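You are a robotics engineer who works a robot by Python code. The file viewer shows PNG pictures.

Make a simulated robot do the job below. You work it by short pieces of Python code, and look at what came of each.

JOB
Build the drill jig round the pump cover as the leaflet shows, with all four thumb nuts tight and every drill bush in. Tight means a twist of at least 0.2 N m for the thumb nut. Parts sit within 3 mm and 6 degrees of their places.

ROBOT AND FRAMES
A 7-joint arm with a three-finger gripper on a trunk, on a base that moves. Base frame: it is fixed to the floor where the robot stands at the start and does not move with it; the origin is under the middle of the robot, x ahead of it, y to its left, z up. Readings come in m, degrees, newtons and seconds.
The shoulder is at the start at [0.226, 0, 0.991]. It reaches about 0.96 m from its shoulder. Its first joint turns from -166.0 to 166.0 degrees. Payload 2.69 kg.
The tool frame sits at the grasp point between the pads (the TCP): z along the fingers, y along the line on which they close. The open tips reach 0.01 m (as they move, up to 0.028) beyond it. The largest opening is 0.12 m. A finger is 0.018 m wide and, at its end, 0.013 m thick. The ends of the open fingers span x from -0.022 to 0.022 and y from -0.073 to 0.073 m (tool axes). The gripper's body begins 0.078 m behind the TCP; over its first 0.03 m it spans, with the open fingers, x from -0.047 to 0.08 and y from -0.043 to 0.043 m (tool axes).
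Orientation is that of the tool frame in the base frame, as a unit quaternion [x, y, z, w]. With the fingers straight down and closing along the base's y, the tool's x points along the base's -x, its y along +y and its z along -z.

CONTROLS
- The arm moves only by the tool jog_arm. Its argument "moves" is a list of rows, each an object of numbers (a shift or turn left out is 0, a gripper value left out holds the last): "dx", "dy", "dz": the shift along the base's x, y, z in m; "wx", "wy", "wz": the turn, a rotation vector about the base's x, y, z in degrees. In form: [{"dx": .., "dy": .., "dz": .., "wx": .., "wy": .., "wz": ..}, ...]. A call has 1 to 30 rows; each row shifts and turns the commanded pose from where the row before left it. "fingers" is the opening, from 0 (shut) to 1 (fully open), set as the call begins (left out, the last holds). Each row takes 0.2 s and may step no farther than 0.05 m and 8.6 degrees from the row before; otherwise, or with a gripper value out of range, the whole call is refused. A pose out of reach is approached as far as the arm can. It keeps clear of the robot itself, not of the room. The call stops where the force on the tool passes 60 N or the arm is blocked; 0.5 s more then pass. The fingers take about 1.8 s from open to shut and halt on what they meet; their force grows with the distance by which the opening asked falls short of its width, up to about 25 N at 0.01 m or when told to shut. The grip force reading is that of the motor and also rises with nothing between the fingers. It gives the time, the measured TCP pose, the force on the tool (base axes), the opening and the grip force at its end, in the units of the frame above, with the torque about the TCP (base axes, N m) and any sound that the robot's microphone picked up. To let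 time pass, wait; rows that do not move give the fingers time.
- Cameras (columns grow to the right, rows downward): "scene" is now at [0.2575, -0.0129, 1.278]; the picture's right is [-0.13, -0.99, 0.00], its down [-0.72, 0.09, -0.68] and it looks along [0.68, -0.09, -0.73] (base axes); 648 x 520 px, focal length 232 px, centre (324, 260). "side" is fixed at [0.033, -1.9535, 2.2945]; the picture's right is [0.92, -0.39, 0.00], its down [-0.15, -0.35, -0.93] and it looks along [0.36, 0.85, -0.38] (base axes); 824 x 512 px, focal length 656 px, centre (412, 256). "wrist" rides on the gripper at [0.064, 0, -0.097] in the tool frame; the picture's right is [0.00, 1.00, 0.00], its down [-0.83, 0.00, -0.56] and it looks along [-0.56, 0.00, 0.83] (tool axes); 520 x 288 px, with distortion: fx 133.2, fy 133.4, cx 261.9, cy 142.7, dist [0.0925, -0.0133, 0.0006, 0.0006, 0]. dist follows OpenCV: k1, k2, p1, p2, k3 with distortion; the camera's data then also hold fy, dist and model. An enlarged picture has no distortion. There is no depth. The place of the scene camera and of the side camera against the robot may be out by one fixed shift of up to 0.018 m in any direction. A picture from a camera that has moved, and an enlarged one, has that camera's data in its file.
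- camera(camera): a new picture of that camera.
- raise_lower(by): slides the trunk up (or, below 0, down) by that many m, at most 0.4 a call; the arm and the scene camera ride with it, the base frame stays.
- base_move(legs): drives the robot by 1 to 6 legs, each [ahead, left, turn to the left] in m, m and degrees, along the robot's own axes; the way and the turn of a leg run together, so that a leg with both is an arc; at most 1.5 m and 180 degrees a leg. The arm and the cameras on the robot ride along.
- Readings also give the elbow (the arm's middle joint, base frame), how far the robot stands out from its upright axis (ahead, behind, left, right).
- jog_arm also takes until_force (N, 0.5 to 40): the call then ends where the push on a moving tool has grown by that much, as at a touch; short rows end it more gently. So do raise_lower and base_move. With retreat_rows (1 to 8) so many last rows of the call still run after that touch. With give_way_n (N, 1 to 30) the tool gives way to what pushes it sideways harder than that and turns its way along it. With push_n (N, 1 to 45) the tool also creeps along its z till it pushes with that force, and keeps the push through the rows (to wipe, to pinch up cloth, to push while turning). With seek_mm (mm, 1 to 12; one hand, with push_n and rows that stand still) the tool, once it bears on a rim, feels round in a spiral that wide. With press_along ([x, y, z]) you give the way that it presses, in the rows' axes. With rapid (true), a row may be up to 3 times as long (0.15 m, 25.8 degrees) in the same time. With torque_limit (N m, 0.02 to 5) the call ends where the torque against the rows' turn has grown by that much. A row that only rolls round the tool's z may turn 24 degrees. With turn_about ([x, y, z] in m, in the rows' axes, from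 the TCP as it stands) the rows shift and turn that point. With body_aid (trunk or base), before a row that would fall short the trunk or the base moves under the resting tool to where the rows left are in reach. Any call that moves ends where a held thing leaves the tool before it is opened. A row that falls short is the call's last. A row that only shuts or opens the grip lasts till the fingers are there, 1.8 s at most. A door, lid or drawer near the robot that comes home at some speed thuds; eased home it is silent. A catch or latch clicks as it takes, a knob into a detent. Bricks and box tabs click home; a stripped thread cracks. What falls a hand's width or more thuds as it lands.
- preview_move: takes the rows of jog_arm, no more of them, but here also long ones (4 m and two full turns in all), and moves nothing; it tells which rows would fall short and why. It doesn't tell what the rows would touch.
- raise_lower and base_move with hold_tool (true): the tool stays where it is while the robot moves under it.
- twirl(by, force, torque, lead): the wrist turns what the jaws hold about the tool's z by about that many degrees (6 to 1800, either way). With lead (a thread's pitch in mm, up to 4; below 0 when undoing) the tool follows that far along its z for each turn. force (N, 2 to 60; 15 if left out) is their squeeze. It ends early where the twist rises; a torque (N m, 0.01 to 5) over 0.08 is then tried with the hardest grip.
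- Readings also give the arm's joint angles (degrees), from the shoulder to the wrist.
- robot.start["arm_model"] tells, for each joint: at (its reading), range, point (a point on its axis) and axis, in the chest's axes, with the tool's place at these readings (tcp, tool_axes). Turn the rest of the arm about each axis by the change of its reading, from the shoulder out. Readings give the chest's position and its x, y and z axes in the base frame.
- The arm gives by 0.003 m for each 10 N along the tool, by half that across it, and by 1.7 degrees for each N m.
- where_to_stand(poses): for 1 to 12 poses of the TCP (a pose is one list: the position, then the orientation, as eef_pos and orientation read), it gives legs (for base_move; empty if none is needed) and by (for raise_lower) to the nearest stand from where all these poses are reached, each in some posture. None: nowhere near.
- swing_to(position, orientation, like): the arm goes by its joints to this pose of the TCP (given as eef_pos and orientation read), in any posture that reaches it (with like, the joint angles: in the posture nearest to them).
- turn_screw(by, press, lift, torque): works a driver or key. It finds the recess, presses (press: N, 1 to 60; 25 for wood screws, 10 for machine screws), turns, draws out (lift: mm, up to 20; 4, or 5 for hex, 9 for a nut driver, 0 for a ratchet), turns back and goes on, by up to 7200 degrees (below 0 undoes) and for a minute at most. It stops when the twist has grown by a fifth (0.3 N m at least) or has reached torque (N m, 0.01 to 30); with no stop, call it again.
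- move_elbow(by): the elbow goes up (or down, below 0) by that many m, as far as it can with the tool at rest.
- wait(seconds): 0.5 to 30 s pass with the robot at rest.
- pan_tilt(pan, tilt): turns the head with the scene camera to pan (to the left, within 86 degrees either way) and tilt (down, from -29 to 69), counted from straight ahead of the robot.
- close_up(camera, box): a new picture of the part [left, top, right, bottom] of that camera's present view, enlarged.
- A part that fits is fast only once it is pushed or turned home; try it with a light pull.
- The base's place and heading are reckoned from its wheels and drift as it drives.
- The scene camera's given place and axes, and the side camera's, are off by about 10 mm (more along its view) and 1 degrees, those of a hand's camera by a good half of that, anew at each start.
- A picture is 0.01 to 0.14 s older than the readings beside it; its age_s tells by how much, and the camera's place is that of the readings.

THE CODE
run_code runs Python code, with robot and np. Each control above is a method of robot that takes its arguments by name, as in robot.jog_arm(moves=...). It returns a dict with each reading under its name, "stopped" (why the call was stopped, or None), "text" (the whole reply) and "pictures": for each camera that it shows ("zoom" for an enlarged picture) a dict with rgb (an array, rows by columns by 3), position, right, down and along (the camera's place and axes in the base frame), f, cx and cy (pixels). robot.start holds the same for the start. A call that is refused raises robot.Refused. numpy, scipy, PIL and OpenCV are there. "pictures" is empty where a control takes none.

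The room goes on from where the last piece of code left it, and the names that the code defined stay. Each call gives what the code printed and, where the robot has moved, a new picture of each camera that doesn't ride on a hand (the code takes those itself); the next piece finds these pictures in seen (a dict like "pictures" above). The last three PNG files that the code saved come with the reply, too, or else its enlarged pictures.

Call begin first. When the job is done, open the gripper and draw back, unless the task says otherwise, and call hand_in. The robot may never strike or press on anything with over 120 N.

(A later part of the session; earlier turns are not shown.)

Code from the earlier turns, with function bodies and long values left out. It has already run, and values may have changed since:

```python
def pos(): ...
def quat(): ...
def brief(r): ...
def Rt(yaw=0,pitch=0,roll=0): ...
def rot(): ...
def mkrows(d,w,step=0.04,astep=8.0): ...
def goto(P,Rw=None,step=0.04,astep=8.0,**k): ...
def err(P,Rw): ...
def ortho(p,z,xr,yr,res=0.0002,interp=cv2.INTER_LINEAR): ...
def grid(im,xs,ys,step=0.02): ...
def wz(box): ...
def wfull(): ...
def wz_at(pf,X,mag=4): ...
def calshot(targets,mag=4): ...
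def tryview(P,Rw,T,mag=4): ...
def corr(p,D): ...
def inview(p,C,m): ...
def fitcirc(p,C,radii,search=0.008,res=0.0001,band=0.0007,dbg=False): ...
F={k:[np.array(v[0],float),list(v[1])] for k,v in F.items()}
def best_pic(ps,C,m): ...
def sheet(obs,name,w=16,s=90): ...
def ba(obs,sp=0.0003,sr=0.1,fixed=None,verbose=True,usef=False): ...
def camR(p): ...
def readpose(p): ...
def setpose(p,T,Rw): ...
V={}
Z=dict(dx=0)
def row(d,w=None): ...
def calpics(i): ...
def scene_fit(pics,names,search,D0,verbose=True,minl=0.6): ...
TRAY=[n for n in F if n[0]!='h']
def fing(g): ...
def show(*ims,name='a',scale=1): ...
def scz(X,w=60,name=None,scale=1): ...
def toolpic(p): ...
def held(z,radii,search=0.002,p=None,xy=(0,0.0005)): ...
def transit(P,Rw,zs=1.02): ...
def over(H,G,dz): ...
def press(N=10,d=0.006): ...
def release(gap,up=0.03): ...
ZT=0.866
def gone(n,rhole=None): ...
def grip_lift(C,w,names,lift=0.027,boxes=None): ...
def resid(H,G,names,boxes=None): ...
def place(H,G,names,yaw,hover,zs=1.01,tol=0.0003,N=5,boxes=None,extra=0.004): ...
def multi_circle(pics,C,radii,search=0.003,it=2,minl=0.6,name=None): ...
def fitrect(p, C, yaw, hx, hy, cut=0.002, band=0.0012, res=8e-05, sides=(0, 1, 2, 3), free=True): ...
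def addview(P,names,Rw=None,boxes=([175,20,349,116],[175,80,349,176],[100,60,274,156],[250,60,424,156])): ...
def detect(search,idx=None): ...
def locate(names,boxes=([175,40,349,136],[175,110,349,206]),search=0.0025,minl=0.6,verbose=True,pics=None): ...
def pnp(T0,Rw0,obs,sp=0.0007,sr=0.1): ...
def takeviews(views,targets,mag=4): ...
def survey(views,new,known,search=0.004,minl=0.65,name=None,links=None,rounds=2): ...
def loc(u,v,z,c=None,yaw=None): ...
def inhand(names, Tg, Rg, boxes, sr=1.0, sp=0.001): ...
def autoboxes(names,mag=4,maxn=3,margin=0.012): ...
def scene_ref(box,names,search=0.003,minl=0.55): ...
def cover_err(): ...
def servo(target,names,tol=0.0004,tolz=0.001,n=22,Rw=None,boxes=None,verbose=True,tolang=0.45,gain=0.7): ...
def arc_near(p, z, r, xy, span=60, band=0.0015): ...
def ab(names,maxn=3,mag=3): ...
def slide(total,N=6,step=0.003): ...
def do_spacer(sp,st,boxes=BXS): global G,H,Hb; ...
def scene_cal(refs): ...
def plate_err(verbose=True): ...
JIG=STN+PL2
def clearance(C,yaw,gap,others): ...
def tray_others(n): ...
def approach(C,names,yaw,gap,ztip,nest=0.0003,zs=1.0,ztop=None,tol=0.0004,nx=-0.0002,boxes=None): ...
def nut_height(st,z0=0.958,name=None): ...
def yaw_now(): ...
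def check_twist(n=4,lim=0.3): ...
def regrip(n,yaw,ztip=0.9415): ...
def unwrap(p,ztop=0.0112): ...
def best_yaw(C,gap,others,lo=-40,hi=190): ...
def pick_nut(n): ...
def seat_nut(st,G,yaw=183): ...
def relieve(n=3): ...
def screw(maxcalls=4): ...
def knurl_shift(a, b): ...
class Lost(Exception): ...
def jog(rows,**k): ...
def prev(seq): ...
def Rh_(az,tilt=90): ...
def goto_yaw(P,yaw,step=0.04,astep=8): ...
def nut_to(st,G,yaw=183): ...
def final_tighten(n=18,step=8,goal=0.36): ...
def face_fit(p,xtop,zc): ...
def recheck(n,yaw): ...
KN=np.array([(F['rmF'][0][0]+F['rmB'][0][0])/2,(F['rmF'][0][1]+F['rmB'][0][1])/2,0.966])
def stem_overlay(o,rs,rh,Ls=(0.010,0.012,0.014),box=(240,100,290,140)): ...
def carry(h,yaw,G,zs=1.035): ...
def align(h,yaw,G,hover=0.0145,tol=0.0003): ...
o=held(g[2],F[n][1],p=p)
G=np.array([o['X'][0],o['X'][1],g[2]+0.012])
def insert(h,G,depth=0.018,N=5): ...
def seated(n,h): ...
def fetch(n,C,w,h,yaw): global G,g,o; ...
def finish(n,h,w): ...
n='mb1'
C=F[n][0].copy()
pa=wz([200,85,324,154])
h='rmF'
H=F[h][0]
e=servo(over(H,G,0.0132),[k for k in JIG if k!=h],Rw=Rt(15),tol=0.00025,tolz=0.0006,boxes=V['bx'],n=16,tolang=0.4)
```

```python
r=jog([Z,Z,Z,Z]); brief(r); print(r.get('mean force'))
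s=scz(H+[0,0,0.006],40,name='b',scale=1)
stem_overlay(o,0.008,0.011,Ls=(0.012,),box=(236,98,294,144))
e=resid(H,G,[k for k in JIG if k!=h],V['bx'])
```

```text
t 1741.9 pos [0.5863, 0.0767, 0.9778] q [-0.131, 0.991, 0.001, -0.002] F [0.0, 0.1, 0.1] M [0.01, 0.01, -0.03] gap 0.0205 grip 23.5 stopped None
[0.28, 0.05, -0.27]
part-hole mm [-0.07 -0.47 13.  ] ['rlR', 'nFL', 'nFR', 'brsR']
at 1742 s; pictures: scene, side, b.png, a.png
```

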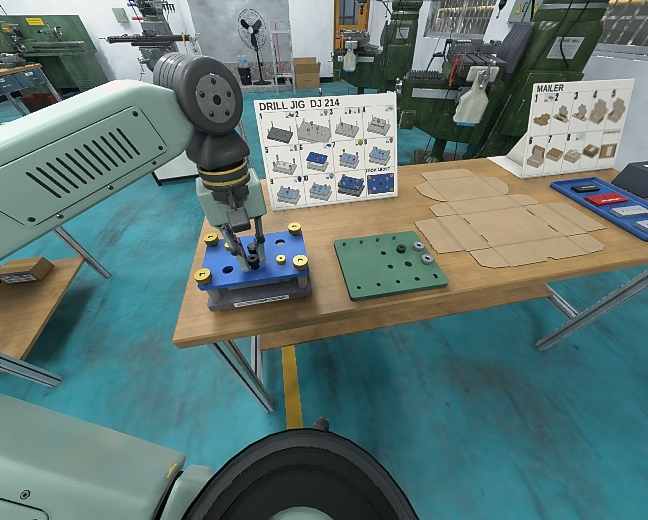

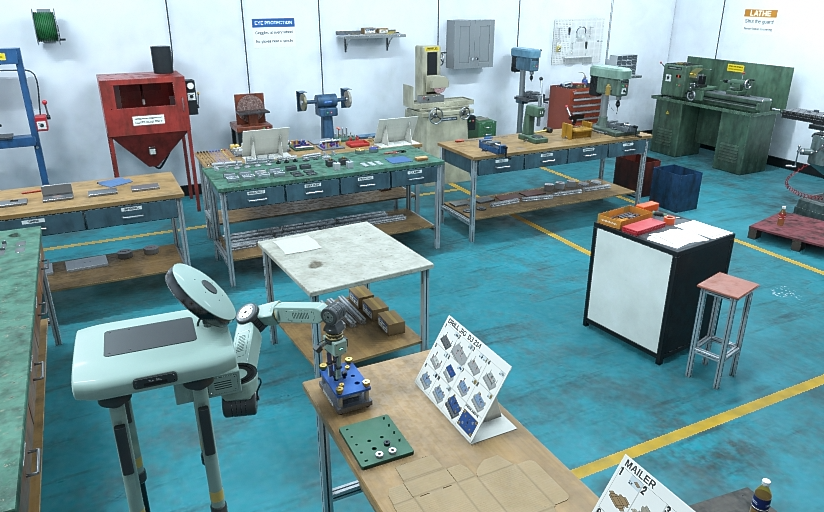

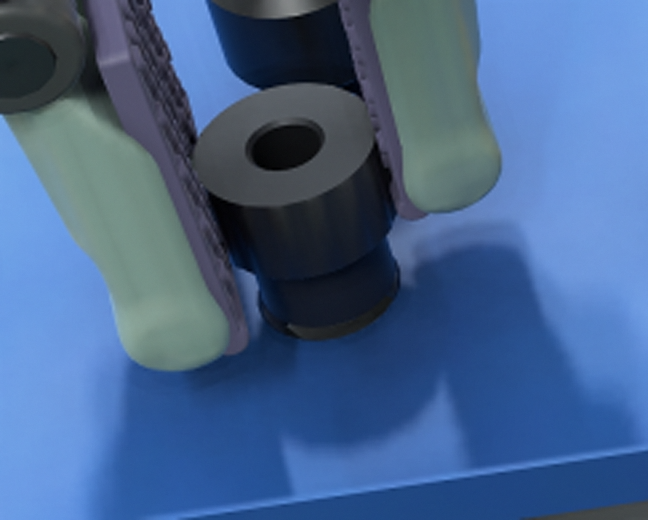

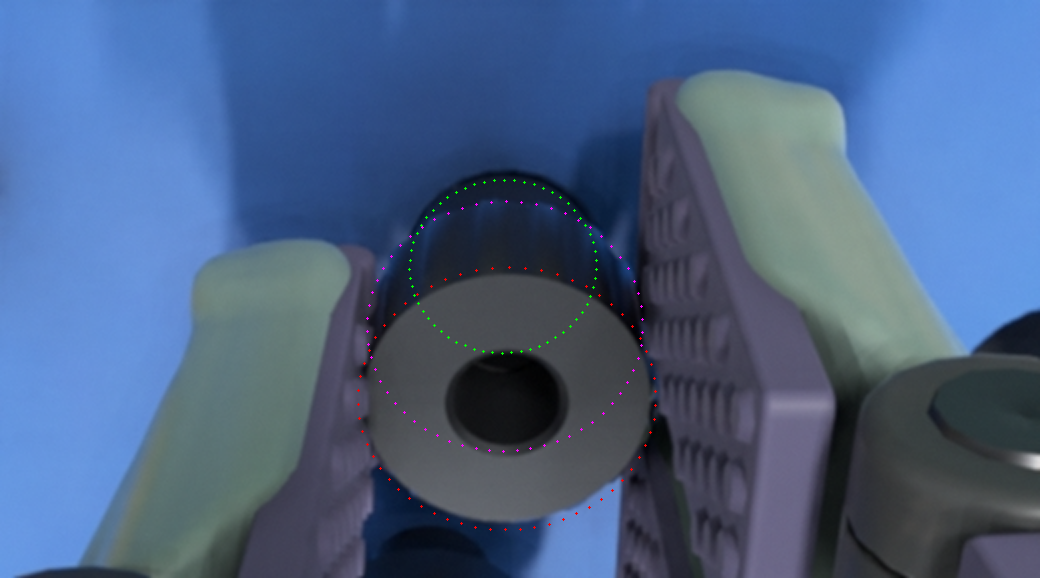

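```python
r=jog([row([0.0003,0.0008,-0.0006]),row([0,0,-0.0008])]+[row([0,0,-0.001])]*3,until_force=5); brief(r)
e=resid(H,G,[k for k in JIG if k!=h],V['bx'])
s=scz(H+[0,0,0.006],40,name='b',scale=1)
```

```text
t 1743.1 pos [0.5875, 0.0772, 0.9757] q [-0.131, 0.991, 0.0, -0.003] F [-0.1, -2.8, 0.3] M [-0.07, 0.04, 0.04] gap 0.0205 grip 23.6 stopped None
part-hole mm [0.98 0.55 9.96] ['rlL', 'rlR', 'nFL', 'nFR', 'brsR']
at 1743 s; pictures: scene, side, b.png
```

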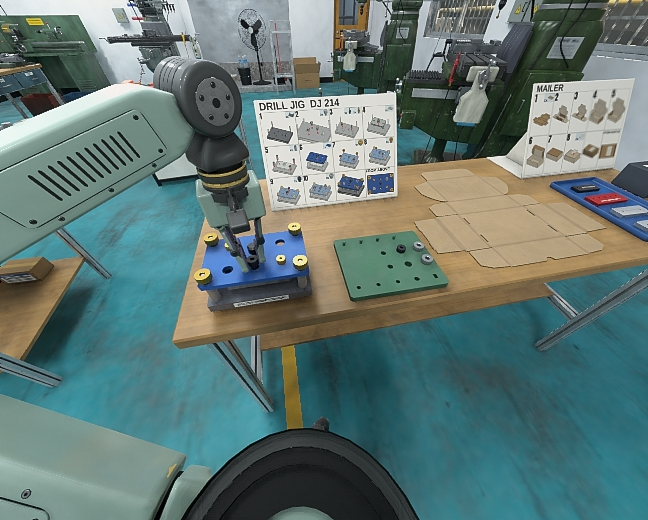

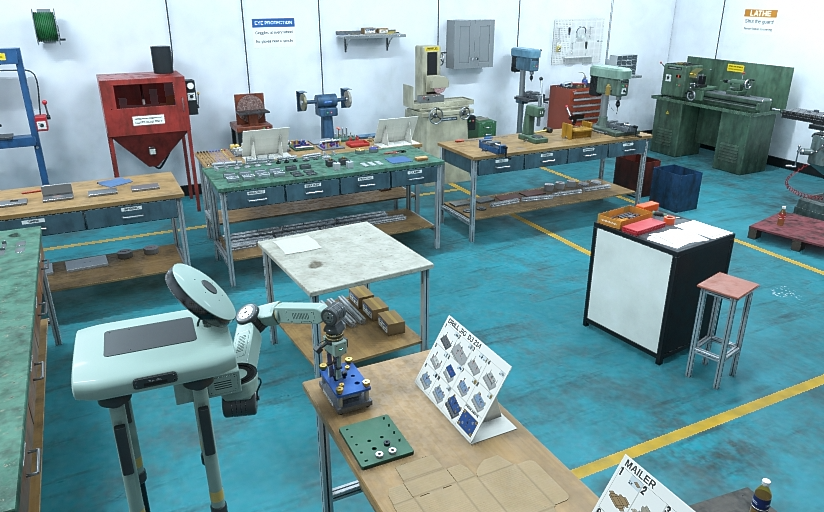

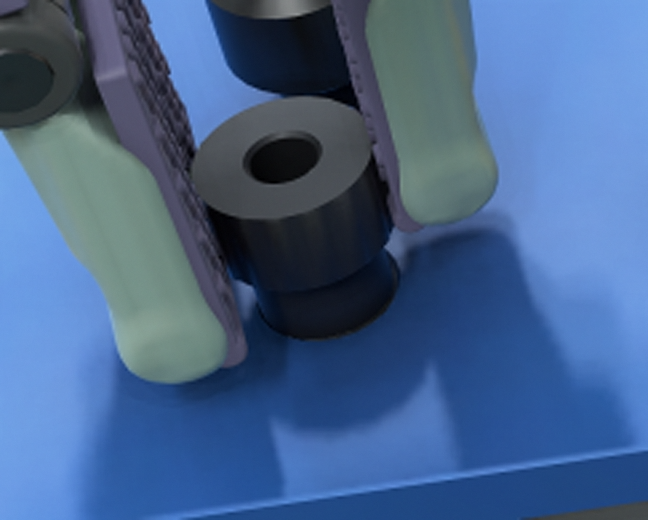

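```python
jog([row([-0.0005,-0.0005,0]),Z])
ok=finish('mb1','rmF',0.022)
```

```text
stopped: stopped in row 9: the force on the tool changed by as much as was asked; th
t 1745.9 pos [0.587, 0.0783, 0.9658] q [-0.132, 0.991, 0.001, -0.001] F [0.4, -0.3, 0.3] M [-0.02, -0.01, -0.02] gap 0.0205 grip 23.5 stopped stopped in row 9: the force on the tool changed by as much as was asked; the commanded pose now lies on the row's line, as far along as the tool got
part-hole mm [ 0.75  0.41 -0.02] ['rlR', 'nFL', 'nFR', 'brsR']
stopped: stopped in row 5: the force on the tool changed by as much as was asked; th
part-hole mm [ 0.46  0.36 -0.41] ['rlR', 'nFL', 'nFR', 'brsR']
t 1750.0 pos [0.5883, 0.0758, 1.0376] q [-0.13, 0.991, -0.001, 0.002] F [0.5, -0.8, -0.3] M [0.03, -0.02, 0.01] gap 0.0289 grip 0.1 stopped None
at 1750 s; pictures: scene, side, a.png
```

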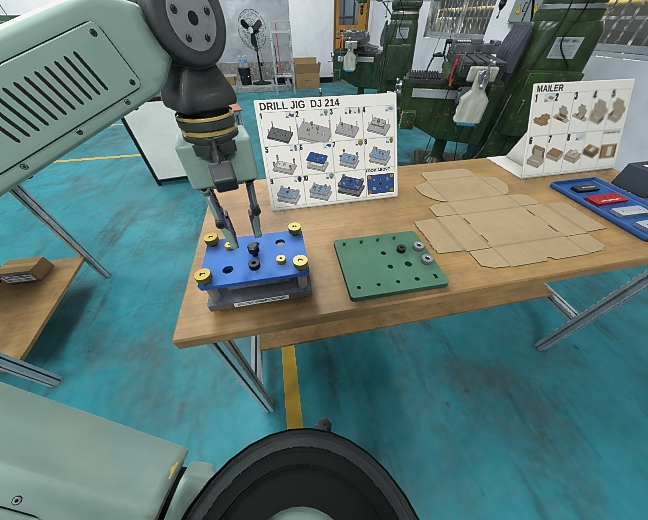

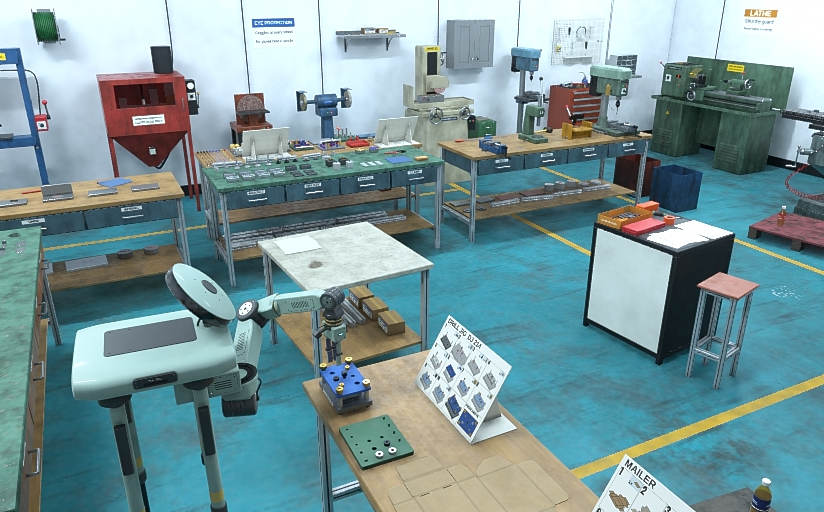

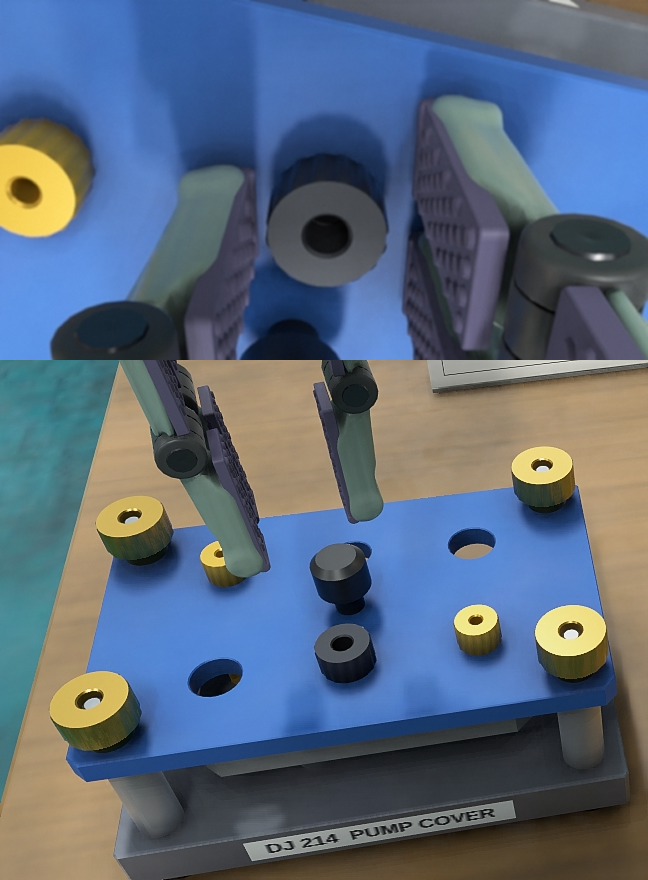

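```python
goto_yaw([0.658,-0.26,1.035],75)
n='mb2'; C=F[n][0].copy()
e=approach(C,TRAY,75,0.030,ZT+0.002); print(e)
pa=wz([200,85,324,154]); show(pa['rgb'],name='b',scale=1.0)
if e is not None and np.hypot(*e[:2])<0.0008:
    e=fetch(n,C,0.022,'rmB',194)
```

```text
servo 5 [ 1.1 -0.   0.4]/5 [-0.7 -0.8  0.4]/5 [0.5 0.2 0.4]/5 w [-0.23 -0.06 -0.11] ['mb2', 'lb1', 'lb2', 'esb2', 'emb1']
servo 8 [0.7 0.2 0.4]/5 [0.6 0.2 0.3]/5 [0.1 0.3 0.7]/5 w [-0.26 -0.03 -0.11] ['mb2', 'lb1', 'lb2', 'esb2', 'emb1']
[0.0001 0.0003 0.0007]
t 1764.4 pos [0.6581, -0.2624, 0.8959] q [-0.609, 0.793, 0.001, 0.001] F [0.3, -0.2, -0.5] M [0.02, 0.01, -0.03] gap 0.0204 grip 23.7 stopped None
part top in tool [-0.3305  0.0949 16.2887]
t 1767.0 pos [0.6565, -0.2636, 0.9243] q [-0.609, 0.793, 0.001, 0.001] F [0.7, 0.2, 0.0] M [0.02, 0.0, 0.03] gap 0.0204 grip 22.7 stopped None
held [ 0.1935  0.6239 16.2887] [21.6446  7.8315] 0.82 0.53
gap 0.0204 [-69.1, 118.0, 69.4, 100.6, 57.9, 102.7, -54.1]
held [ 0.1777  0.4825 16.2887] [21.7692  8.114 ] 0.58 0.52
servo 3 [-1.1 -0.7 -6.8]/7 [ 0.6 -0.8  0.5]/7 [-0.4 -0.4  0.5]/6 w [-0.08 -0.02  0.27] ['rlR', 'nBR', 'nFL', 'nBL', 'brsL', 'brmF']
servo 11 [-0.1  0.4 -0.2]/5 [-0.3 -0.6  1.1]/6 [0.  0.3 0.1]/5 w [ 0.03 -0.09  0.24] ['rlL', 'nBR', 'nBL', 'brsL', 'brmF']
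[0.     0.0003 0.0001]
at 1783 s; pictures: scene, side, b.png, a.png
```

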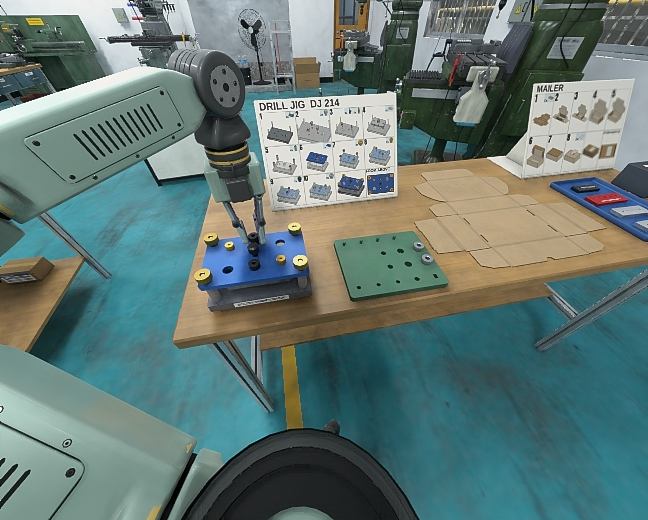

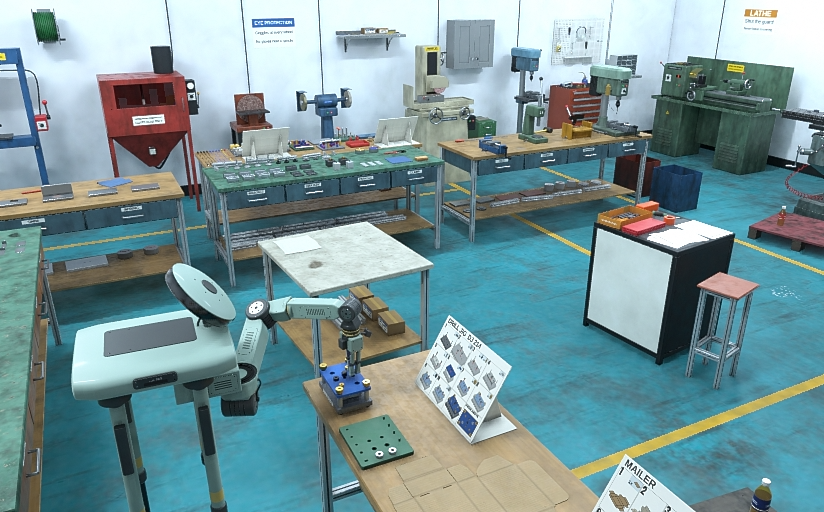

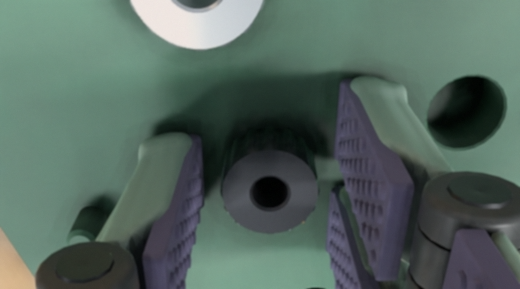

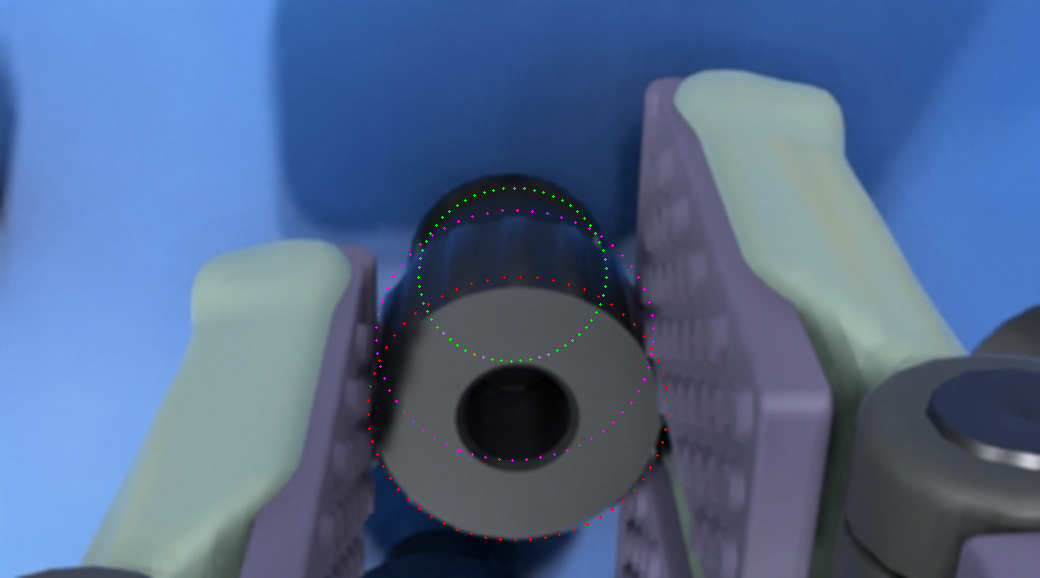

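```python
ok=finish('mb2','rmB',0.022)
```

```text
stopped: stopped in row 12: the force on the tool changed by as much as was asked; t
t 1786.1 pos [0.6508, 0.0805, 0.9651] q [0.993, 0.121, 0.001, 0.001] F [0.1, 0.3, -0.1] M [-0.09, -0.02, 0.03] gap 0.0204 grip 23.1 stopped stopped in row 12: the force on the tool changed by as much as was asked; the commanded pose now lies on the row's line, as far along as the tool got
part-hole mm [-0.23  0.15  0.66] ['rlL', 'nBR', 'nBL', 'brsL', 'brmF']
stopped: stopped in row 6: the force on the tool changed by as much as was asked; th
part-hole mm [ 0.53 -0.1   0.6 ] ['rlL', 'nBR', 'nBL', 'brsL', 'brmF']
t 1790.6 pos [0.6523, 0.0812, 1.0313] q [0.993, 0.121, 0.002, 0.002] F [0.3, 0.4, -1.1] M [-0.01, 0.01, 0.02] gap 0.0296 grip 0.0 stopped None
at 1791 s; pictures: scene, side, a.png
```

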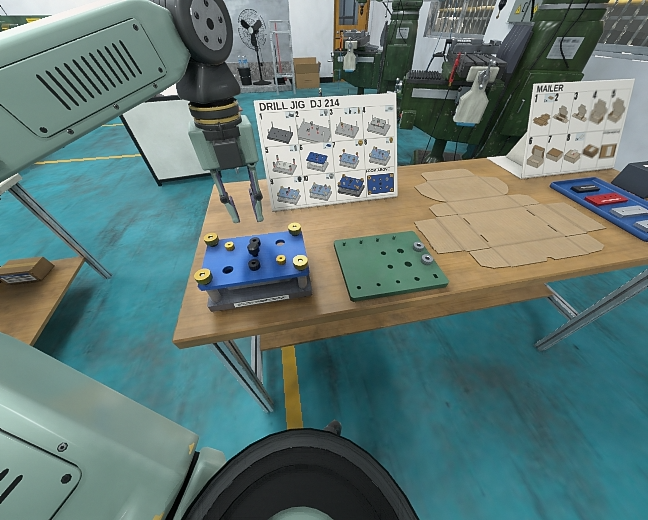

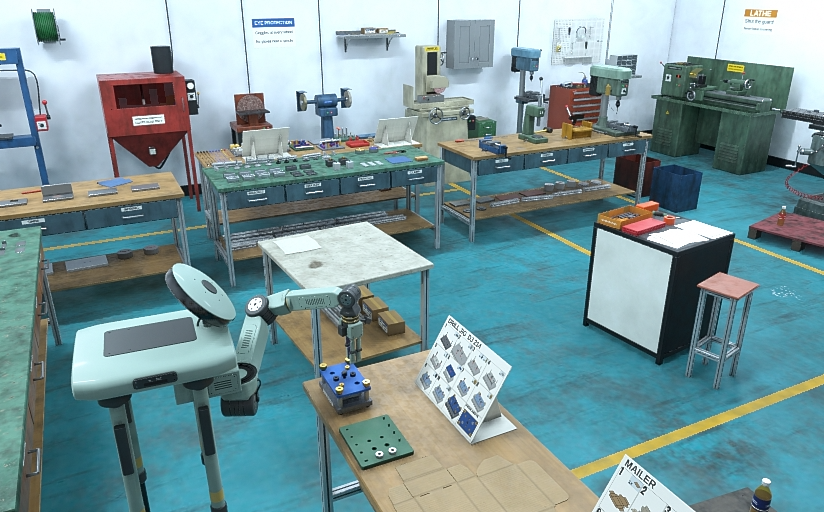

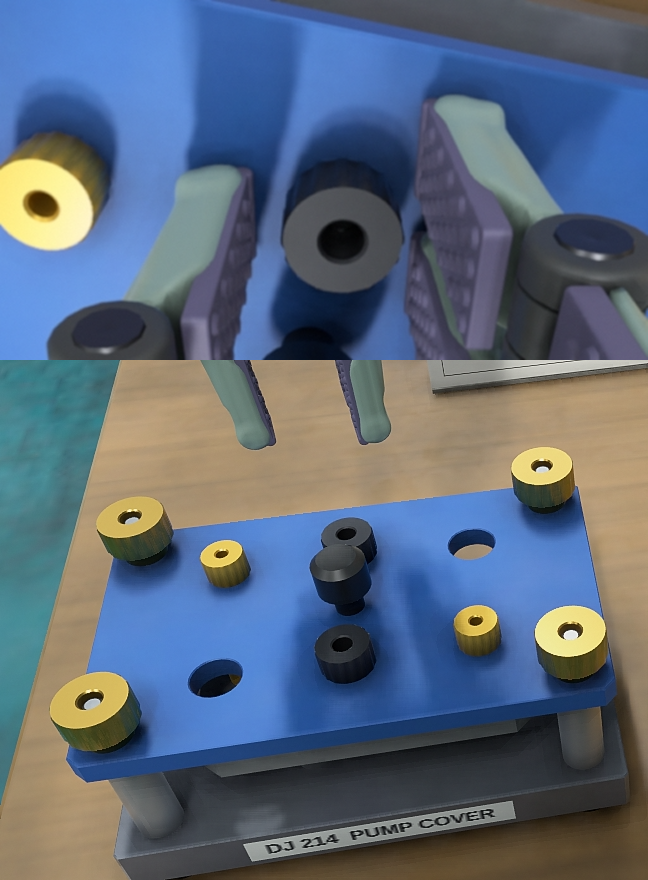

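```python
jo=[(F[k][0],0.014) for k in ['nBR','nFL','nFR','nBL']]+[(KN,0.011)]+[(F['b'+k][0],r_) for k,r_ in [('rsL',.009),('rsR',.009),('rmF',.011),('rmB',.011)]]
for hh in ['rlL','rlR']:
    ys=np.arange(60,190,2.); cl=[clearance(F[hh][0],y,0.033,jo) for y in ys]; print(hh,ys[np.argmax(cl)],max(cl))
ys=np.arange(60,190,2.); yl=ys[np.argmax([clearance(F['rlL'][0],y,0.033,jo) for y in ys])]
goto_yaw([0.614,-0.31,1.035],160)
n='lb1'; C=F[n][0].copy()
e=approach(C,TRAY,160,0.035,ZT+0.002); print(e)
pa=wz([200,85,324,154]); show(pa['rgb'],name='b',scale=1.0)
if e is not None and np.hypot(*e[:2])<0.0008:
    e=fetch(n,C,0.026,'rlL',yl)
```

```text
rlL 122.0 0.01059138552378967
rlR 112.0 0.017494158103842194
servo 4 [-1.5  2.1 -0.8]/6 [-0.4  1.9 -0.9]/6 [ 0.5 -0.3 -1. ]/6 w [ 0.33  0.24 -0.14] ['lb1', 'lb2', 'ebt2', 'erp', 'esb1', 'emb2']
servo 1 [ 0.1  0.3 -0.4]/5 w [ 0.26  0.21 -0.2 ] ['lb1', 'lb2', 'erp', 'esb1', 'emb2']
[ 0.0001  0.0003 -0.0004]
t 1800.8 pos [0.6134, -0.3095, 0.8955] q [0.985, -0.173, 0.002, 0.002] F [0.5, 0.6, -0.7] M [-0.02, -0.02, -0.03] gap 0.0244 grip 23.1 stopped None
part top in tool [-0.284  -0.0284 17.2407]
t 1803.4 pos [0.6131, -0.3081, 0.9261] q [0.985, -0.173, 0.002, 0.002] F [1.0, 0.5, -0.5] M [-0.01, 0.01, -0.02] gap 0.0244 grip 22.9 stopped None
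held [-0.6384  0.7131 17.2407] [25.3475 11.979 ] 0.94 0.9
gap 0.0244 [-81.7, 112.8, 60.7, 109.4, 57.1, 106.8, 19.2]
held [-0.6615  0.5793 17.2407] [25.1265 11.6642] 0.78 0.58
servo 4 [1.2 0.  0.6]/5 [0.1 0.7 0.9]/5 [0.1 0.6 0.8]/5 w [-0.2   0.26  0.08] ['nFL', 'nBL', 'brsL', 'brmF', 'brmB']
servo 6 [-0.2 -0.9 -0.2]/4 [-0.2 -0.8 -0.2]/4 [-0.   0.3  0.1]/5 w [-0.22 -0.2   0.06] ['nFL', 'nBL', 'brsL', 'brmF', 'brmB']
[-0.      0.0003  0.0001]
at 1819 s; pictures: scene, side, b.png, a.png
```

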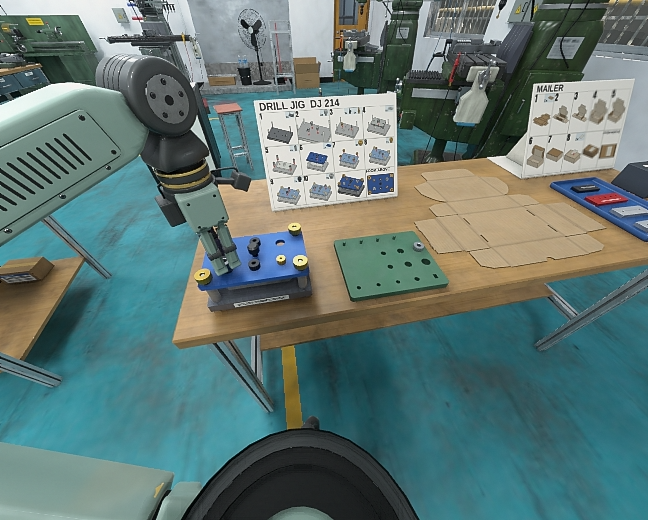

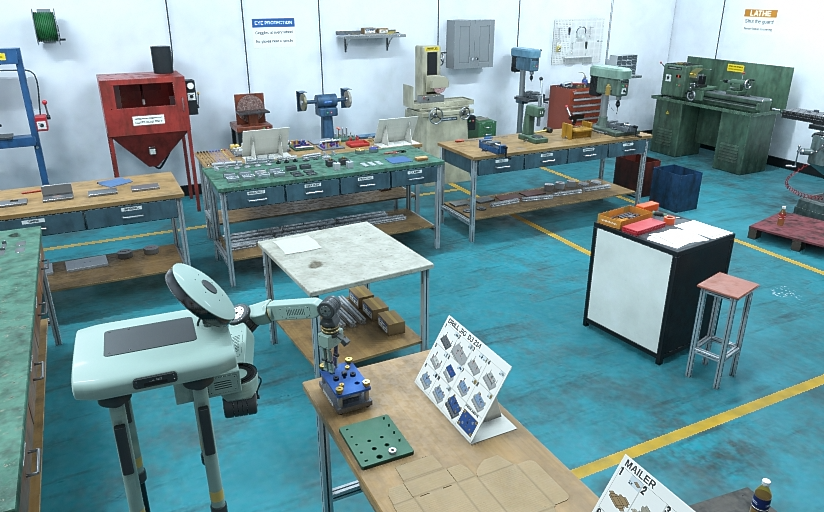

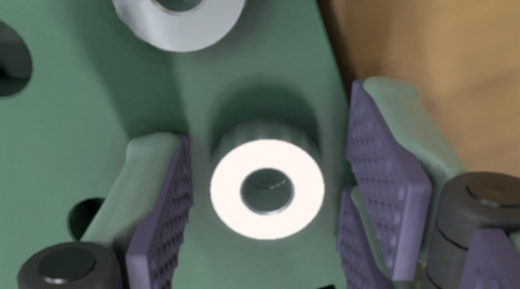

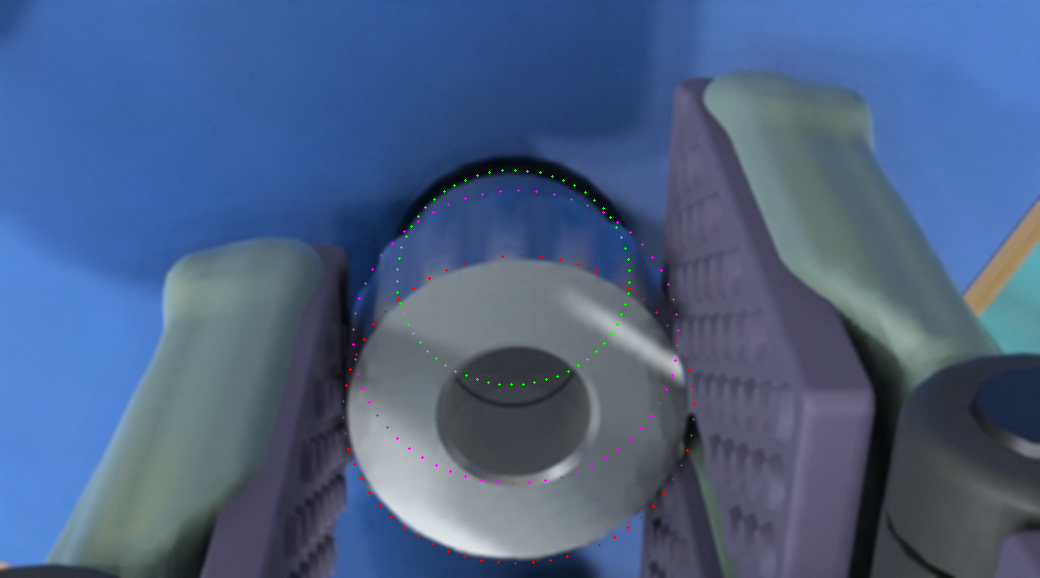

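```python
ok=finish('lb1','rlL',0.026)
```

```text
stopped: stopped in row 12: the force on the tool changed by as much as was asked; t
t 1821.6 pos [0.5869, 0.129, 0.9651] q [0.874, -0.486, -0.002, 0.0] F [-1.0, 0.0, 0.2] M [-0.03, 0.05, -0.01] gap 0.0244 grip 23.1 stopped stopped in row 12: the force on the tool changed by as much as was asked; the commanded pose now lies on the row's line, as far along as the tool got
part-hole mm [-0.05  0.11  0.21] ['nFL', 'brsL', 'brmF']
stopped: stopped in row 6: the force on the tool changed by as much as was asked; th
part-hole mm [-0.03 -0.07  0.04] ['nFL', 'brsL', 'brmF']
t 1825.8 pos [0.5869, 0.1283, 1.036] q [0.874, -0.485, -0.004, 0.001] F [-0.5, 0.7, -0.2] M [0.02, -0.03, 0.02] gap 0.0323 grip 0.1 stopped None
at 1826 s; pictures: scene, side, a.png
```

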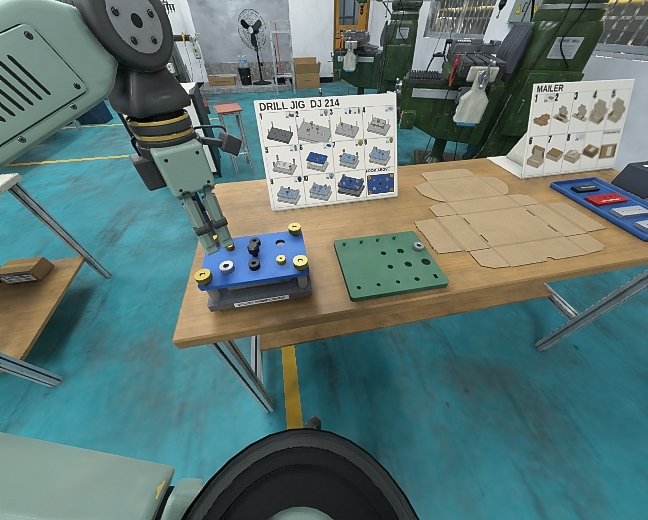

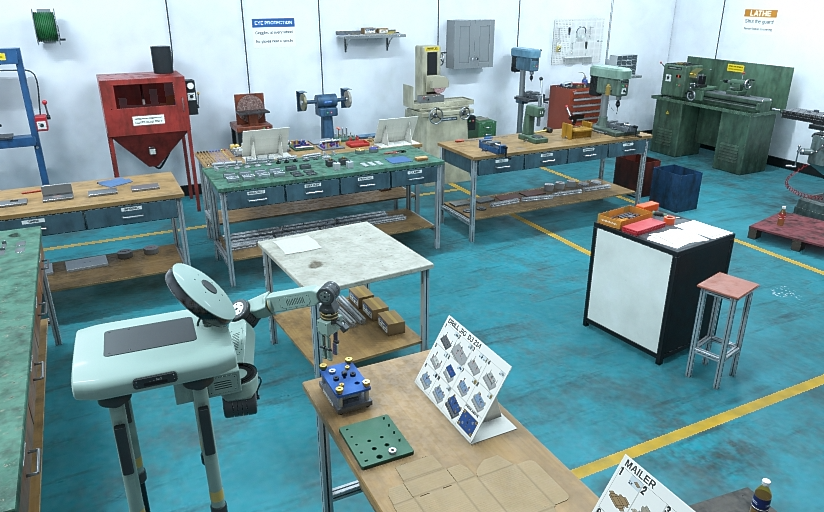

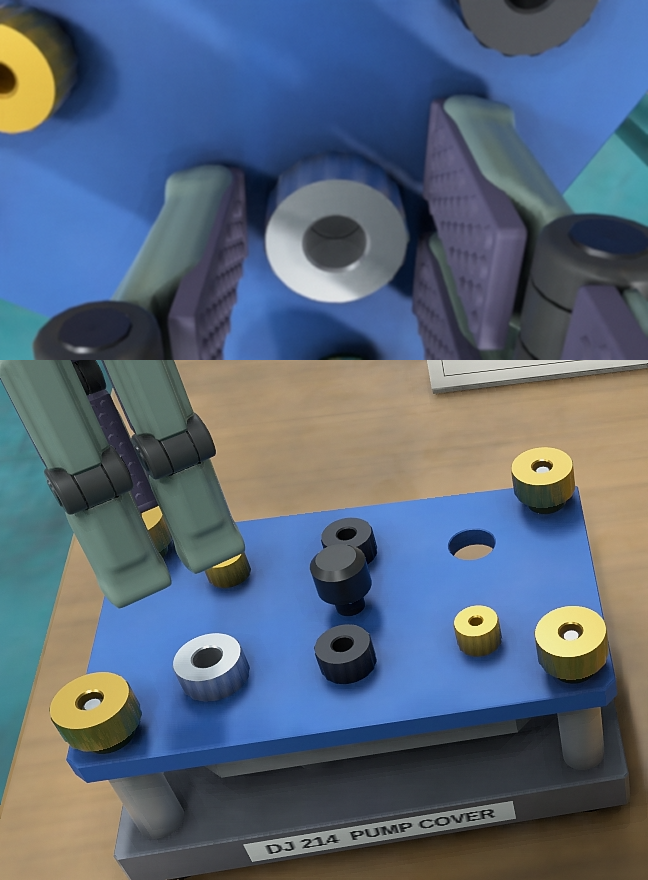

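```python
goto_yaw([0.66,-0.31,1.035],135)
n='lb2'; C=F[n][0].copy()
e=approach(C,TRAY,135,0.035,ZT+0.002); print(e)
pa=wz([200,85,324,154]); show(pa['rgb'],name='b',scale=1.0)
if e is not None and np.hypot(*e[:2])<0.0008:
    e=fetch(n,C,0.026,'rlR',111)
```

```text
servo 3 [ -1.1  -1.8 -22.5]/4 [-1.5  0.1 -0.8]/4 [ 0.4 -0.1  0. ]/4 w [-0.03  0.29  0.1 ] ['lb2', 'erp', 'esb1', 'emb1']
servo 4 [ 0.8 -0.2 -0. ]/2 [ 0.7 -0.3 -0.1]/2 [0.2 0.2 0.1]/2 w [-0.1   0.15  0.14] ['lb2', 'emb1']
[0.0002 0.0002 0.0001]
t 1837.8 pos [0.6596, -0.3083, 0.8962] q [0.923, -0.384, 0.002, -0.001] F [-0.1, -0.1, 1.1] M [-0.02, -0.03, -0.01] gap 0.0239 grip 23.2 stopped None
part top in tool [-0.0168 -0.0583 16.8652]
t 1840.4 pos [0.6608, -0.3085, 0.9271] q [0.923, -0.384, 0.002, -0.001] F [0.0, 0.1, -0.7] M [0.0, 0.01, -0.04] gap 0.0239 grip 23.0 stopped None
held [-0.1885 -0.2309 16.8652] [25.1523 11.9251] 0.83 0.76
gap 0.0239 [-63.4, 117.5, 68.3, 102.5, 57.8, 102.8, 20.9]
held [-0.2218 -0.2301 16.8652] [25.1543 11.9499] 0.78 0.54
servo 3 [-2.2  1.3 -2.4]/6 [-0.7  0.1 -0.5]/6 [ 0.3  0.  -1.3]/6 w [0.26 0.07 0.03] ['rlR', 'nBR', 'nFL', 'nFR', 'brsL', 'brlL']
servo 15 [ 0.6  0.6 -0.4]/5 [-0.2 -0.9 -0.3]/5 [-0.  -0.  -0.1]/5 w [0.27 0.06 0.02] ['nBR', 'nFL', 'nFR', 'brsL', 'brlL']
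[-0.     -0.     -0.0001]
at 1859 s; pictures: scene, side, b.png, a.png
```

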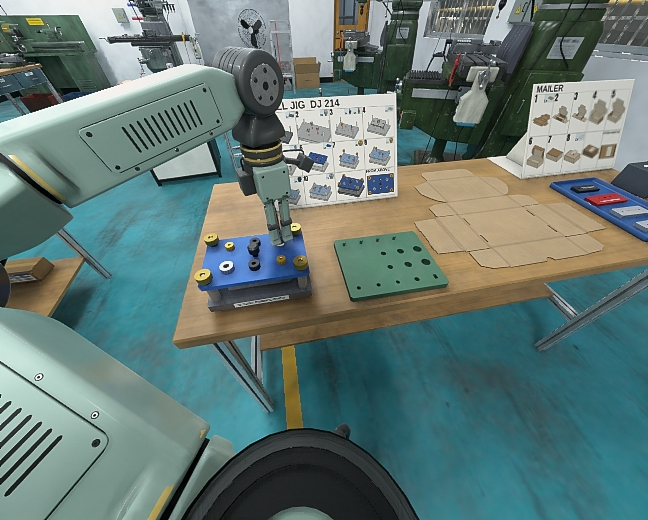

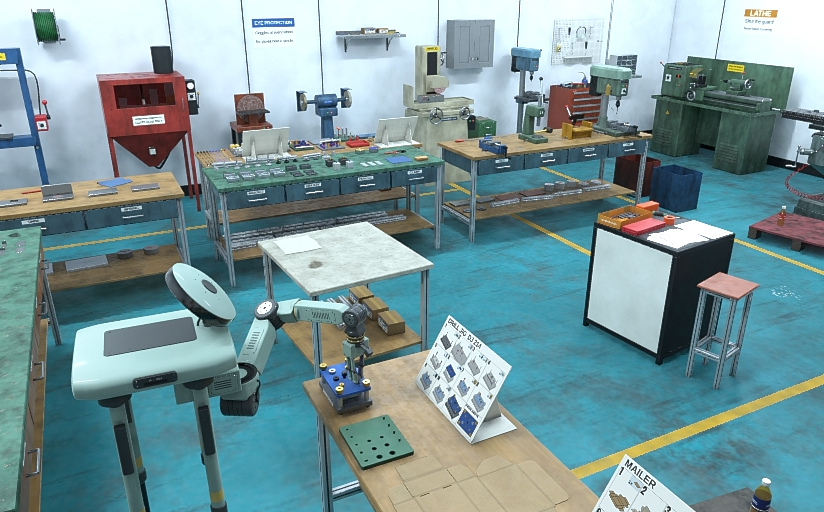

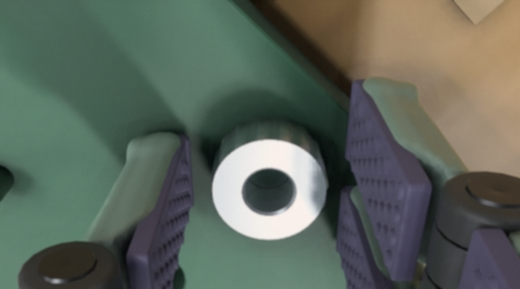

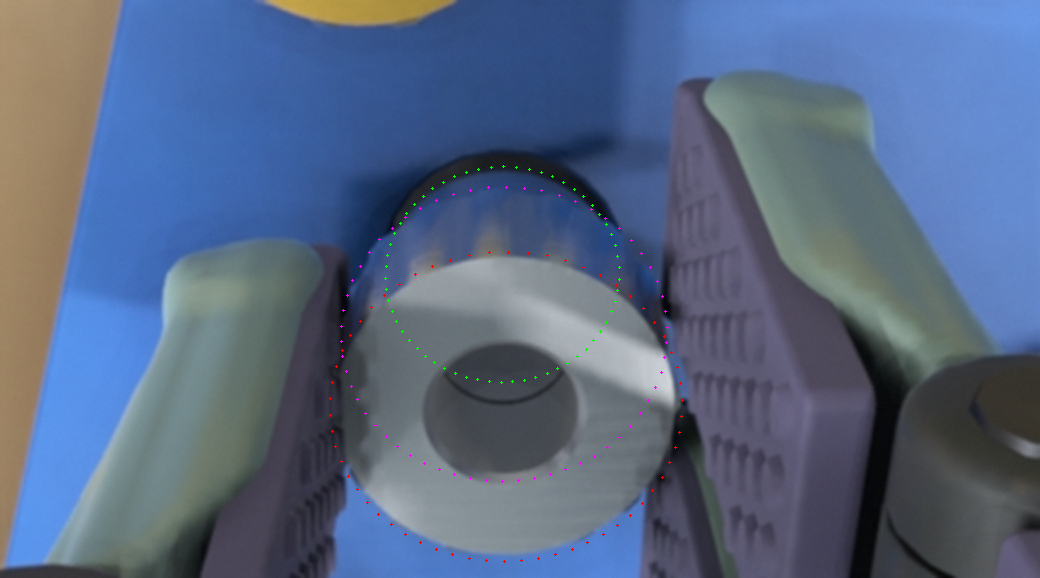

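```python
ok=finish('lb2','rlR',0.026)
```

```text
stopped: stopped in row 12: the force on the tool changed by as much as was asked; t
t 1862.1 pos [0.6506, 0.0279, 0.966] q [0.824, -0.567, 0.002, 0.002] F [1.0, -0.5, 0.4] M [0.0, 0.0, 0.01] gap 0.0239 grip 22.3 stopped stopped in row 12: the force on the tool changed by as much as was asked; the commanded pose now lies on the row's line, as far along as the tool got
part-hole mm [-0.5  -0.38  0.5 ] ['nBR', 'nFR', 'brsL', 'brmB', 'brlL']
stopped: stopped in row 6: the force on the tool changed by as much as was asked; th
part-hole mm [ 0.26 -0.17  0.52] ['nBR', 'nFR', 'brsL', 'brmB', 'brlL']
t 1866.5 pos [0.6493, 0.0278, 1.0344] q [0.824, -0.567, 0.002, 0.002] F [0.3, 0.1, -0.5] M [-0.02, 0.01, -0.01] gap 0.0323 grip 0.0 stopped None
at 1867 s; pictures: scene, side, a.png
```

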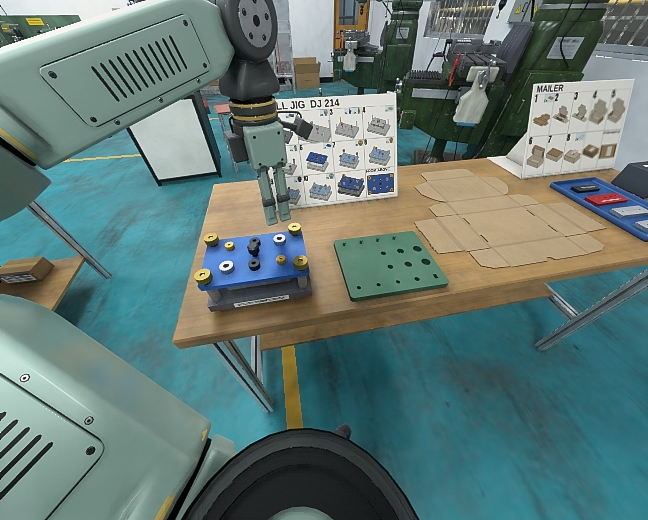

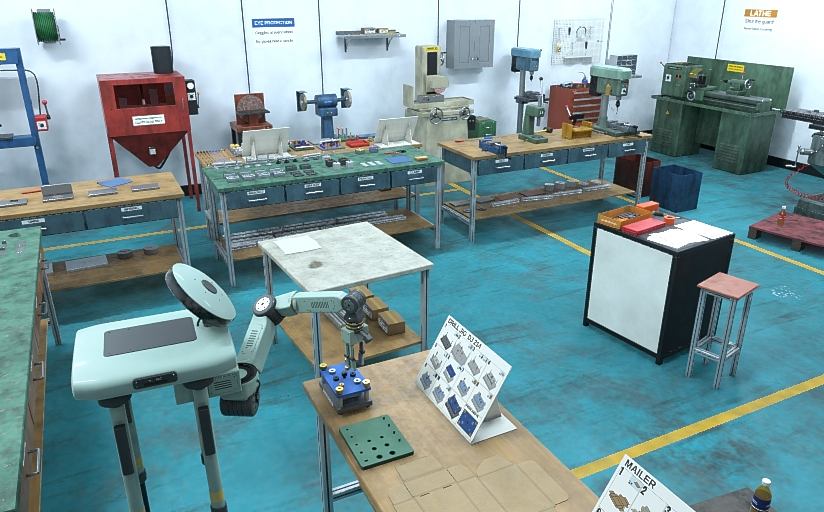

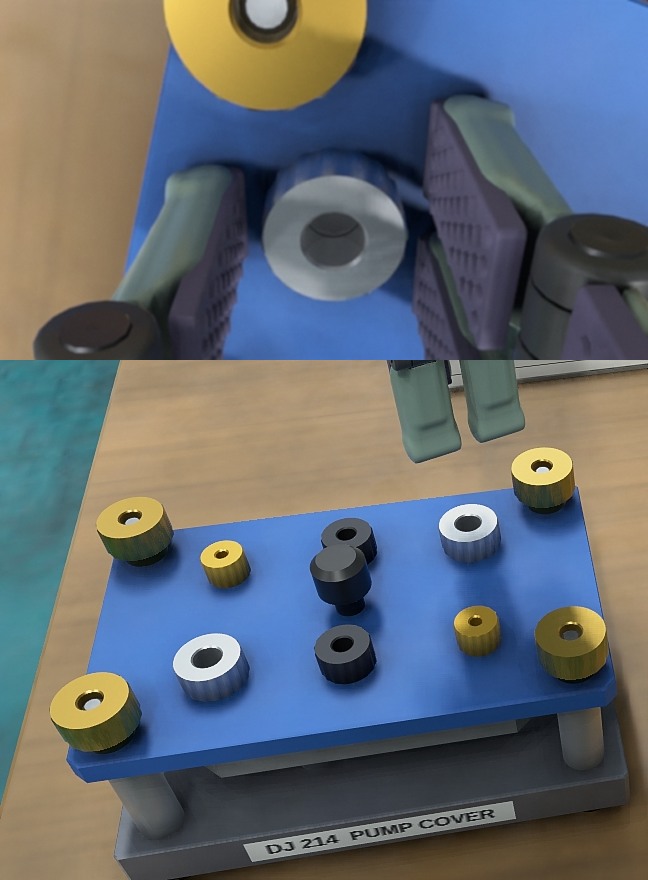

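```python
jog([row([0,0,0.01]),Z],fingers=0.75)
tg=[F[k][0] for k in JIG]
old={k:F[k][0].copy() for k in JIG}
vw=takeviews([([0.62,0.06,1.035],Rt(150)),([0.62,0.11,1.035],Rt(90)),([0.62,0.04,1.035],Rt(90)),([0.64,0.08,1.035],Rt(0)),([0.60,0.08,1.035],Rt(0)),([0.62,0.08,1.035],Rt(-20))],tg)
obs=survey(vw,JIG,[],name='b')
for k in JIG: print(k,((F[k][0]-old[k])*1000).round(2))
goto([0.60,0.08,1.06],Rt(3))
show(wz([150,40,374,200])['rgb'],name='a',scale=1.6)
```

```text
nBR [676.21  -6.89 956.27] [27.22] [0.01, 0.02, 0.01]
nFL [561.93 163.42 956.43] [27.38] [0.01, 0.02, 0.03, 0.01, 0.02]
nFR [571.97 -12.83 956.38] [27.21] [0.01, 0.04, 0.02, 0.03]
nBL [666.1  169.44 956.43] [27.37] [0.02, 0.02, 0.02]
brsL [647.05 131.32 947.34] [17.37  5.56] [0.05, 0.03, 0.01, 0.04, 0.05, 0.03]
brsR [591.73  24.51 947.4 ] [17.33  5.54] [0.04, 0.04, 0.03, 0.13, 0.02, 0.04]
brmF [586.4   76.59 947.31] [21.24  8.74] [0.05, 0.07, 0.08, 0.23, 0.02, 0.06]
brmB [652.78  79.58 947.14] [21.27  8.48] [0.06, 0.03, 0.04, 0.05, 0.04, 0.04]
brlL [586.74 128.3  947.37] [25.35 11.39] [0.05, 0.04, 0.04, 0.07, 0.06, 0.03]
brlR [652.57  27.29 947.33] [25.37 11.57] [0.05, 0.03, 0.04, 0.07, 0.04, 0.04]
nBR [ 0.92 -0.33 -1.07]
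nFL [ 0.77  0.02 -0.42]
nFR [ 0.57 -0.16 -0.61]
nBL [ 0.75  0.   -0.52]
brsL [ 1.09 -0.33 -0.39]
brsR [ 0.34  0.09 -0.88]
brmF [ 0.82  0.32 -0.87]
brmB [ 1.   -0.23 -0.59]
brlL [ 0.84 -0.16 -0.47]
brlR [ 1.09 -0.27 -0.71]
at 1880 s; pictures: scene, side, b.png, a.png
```

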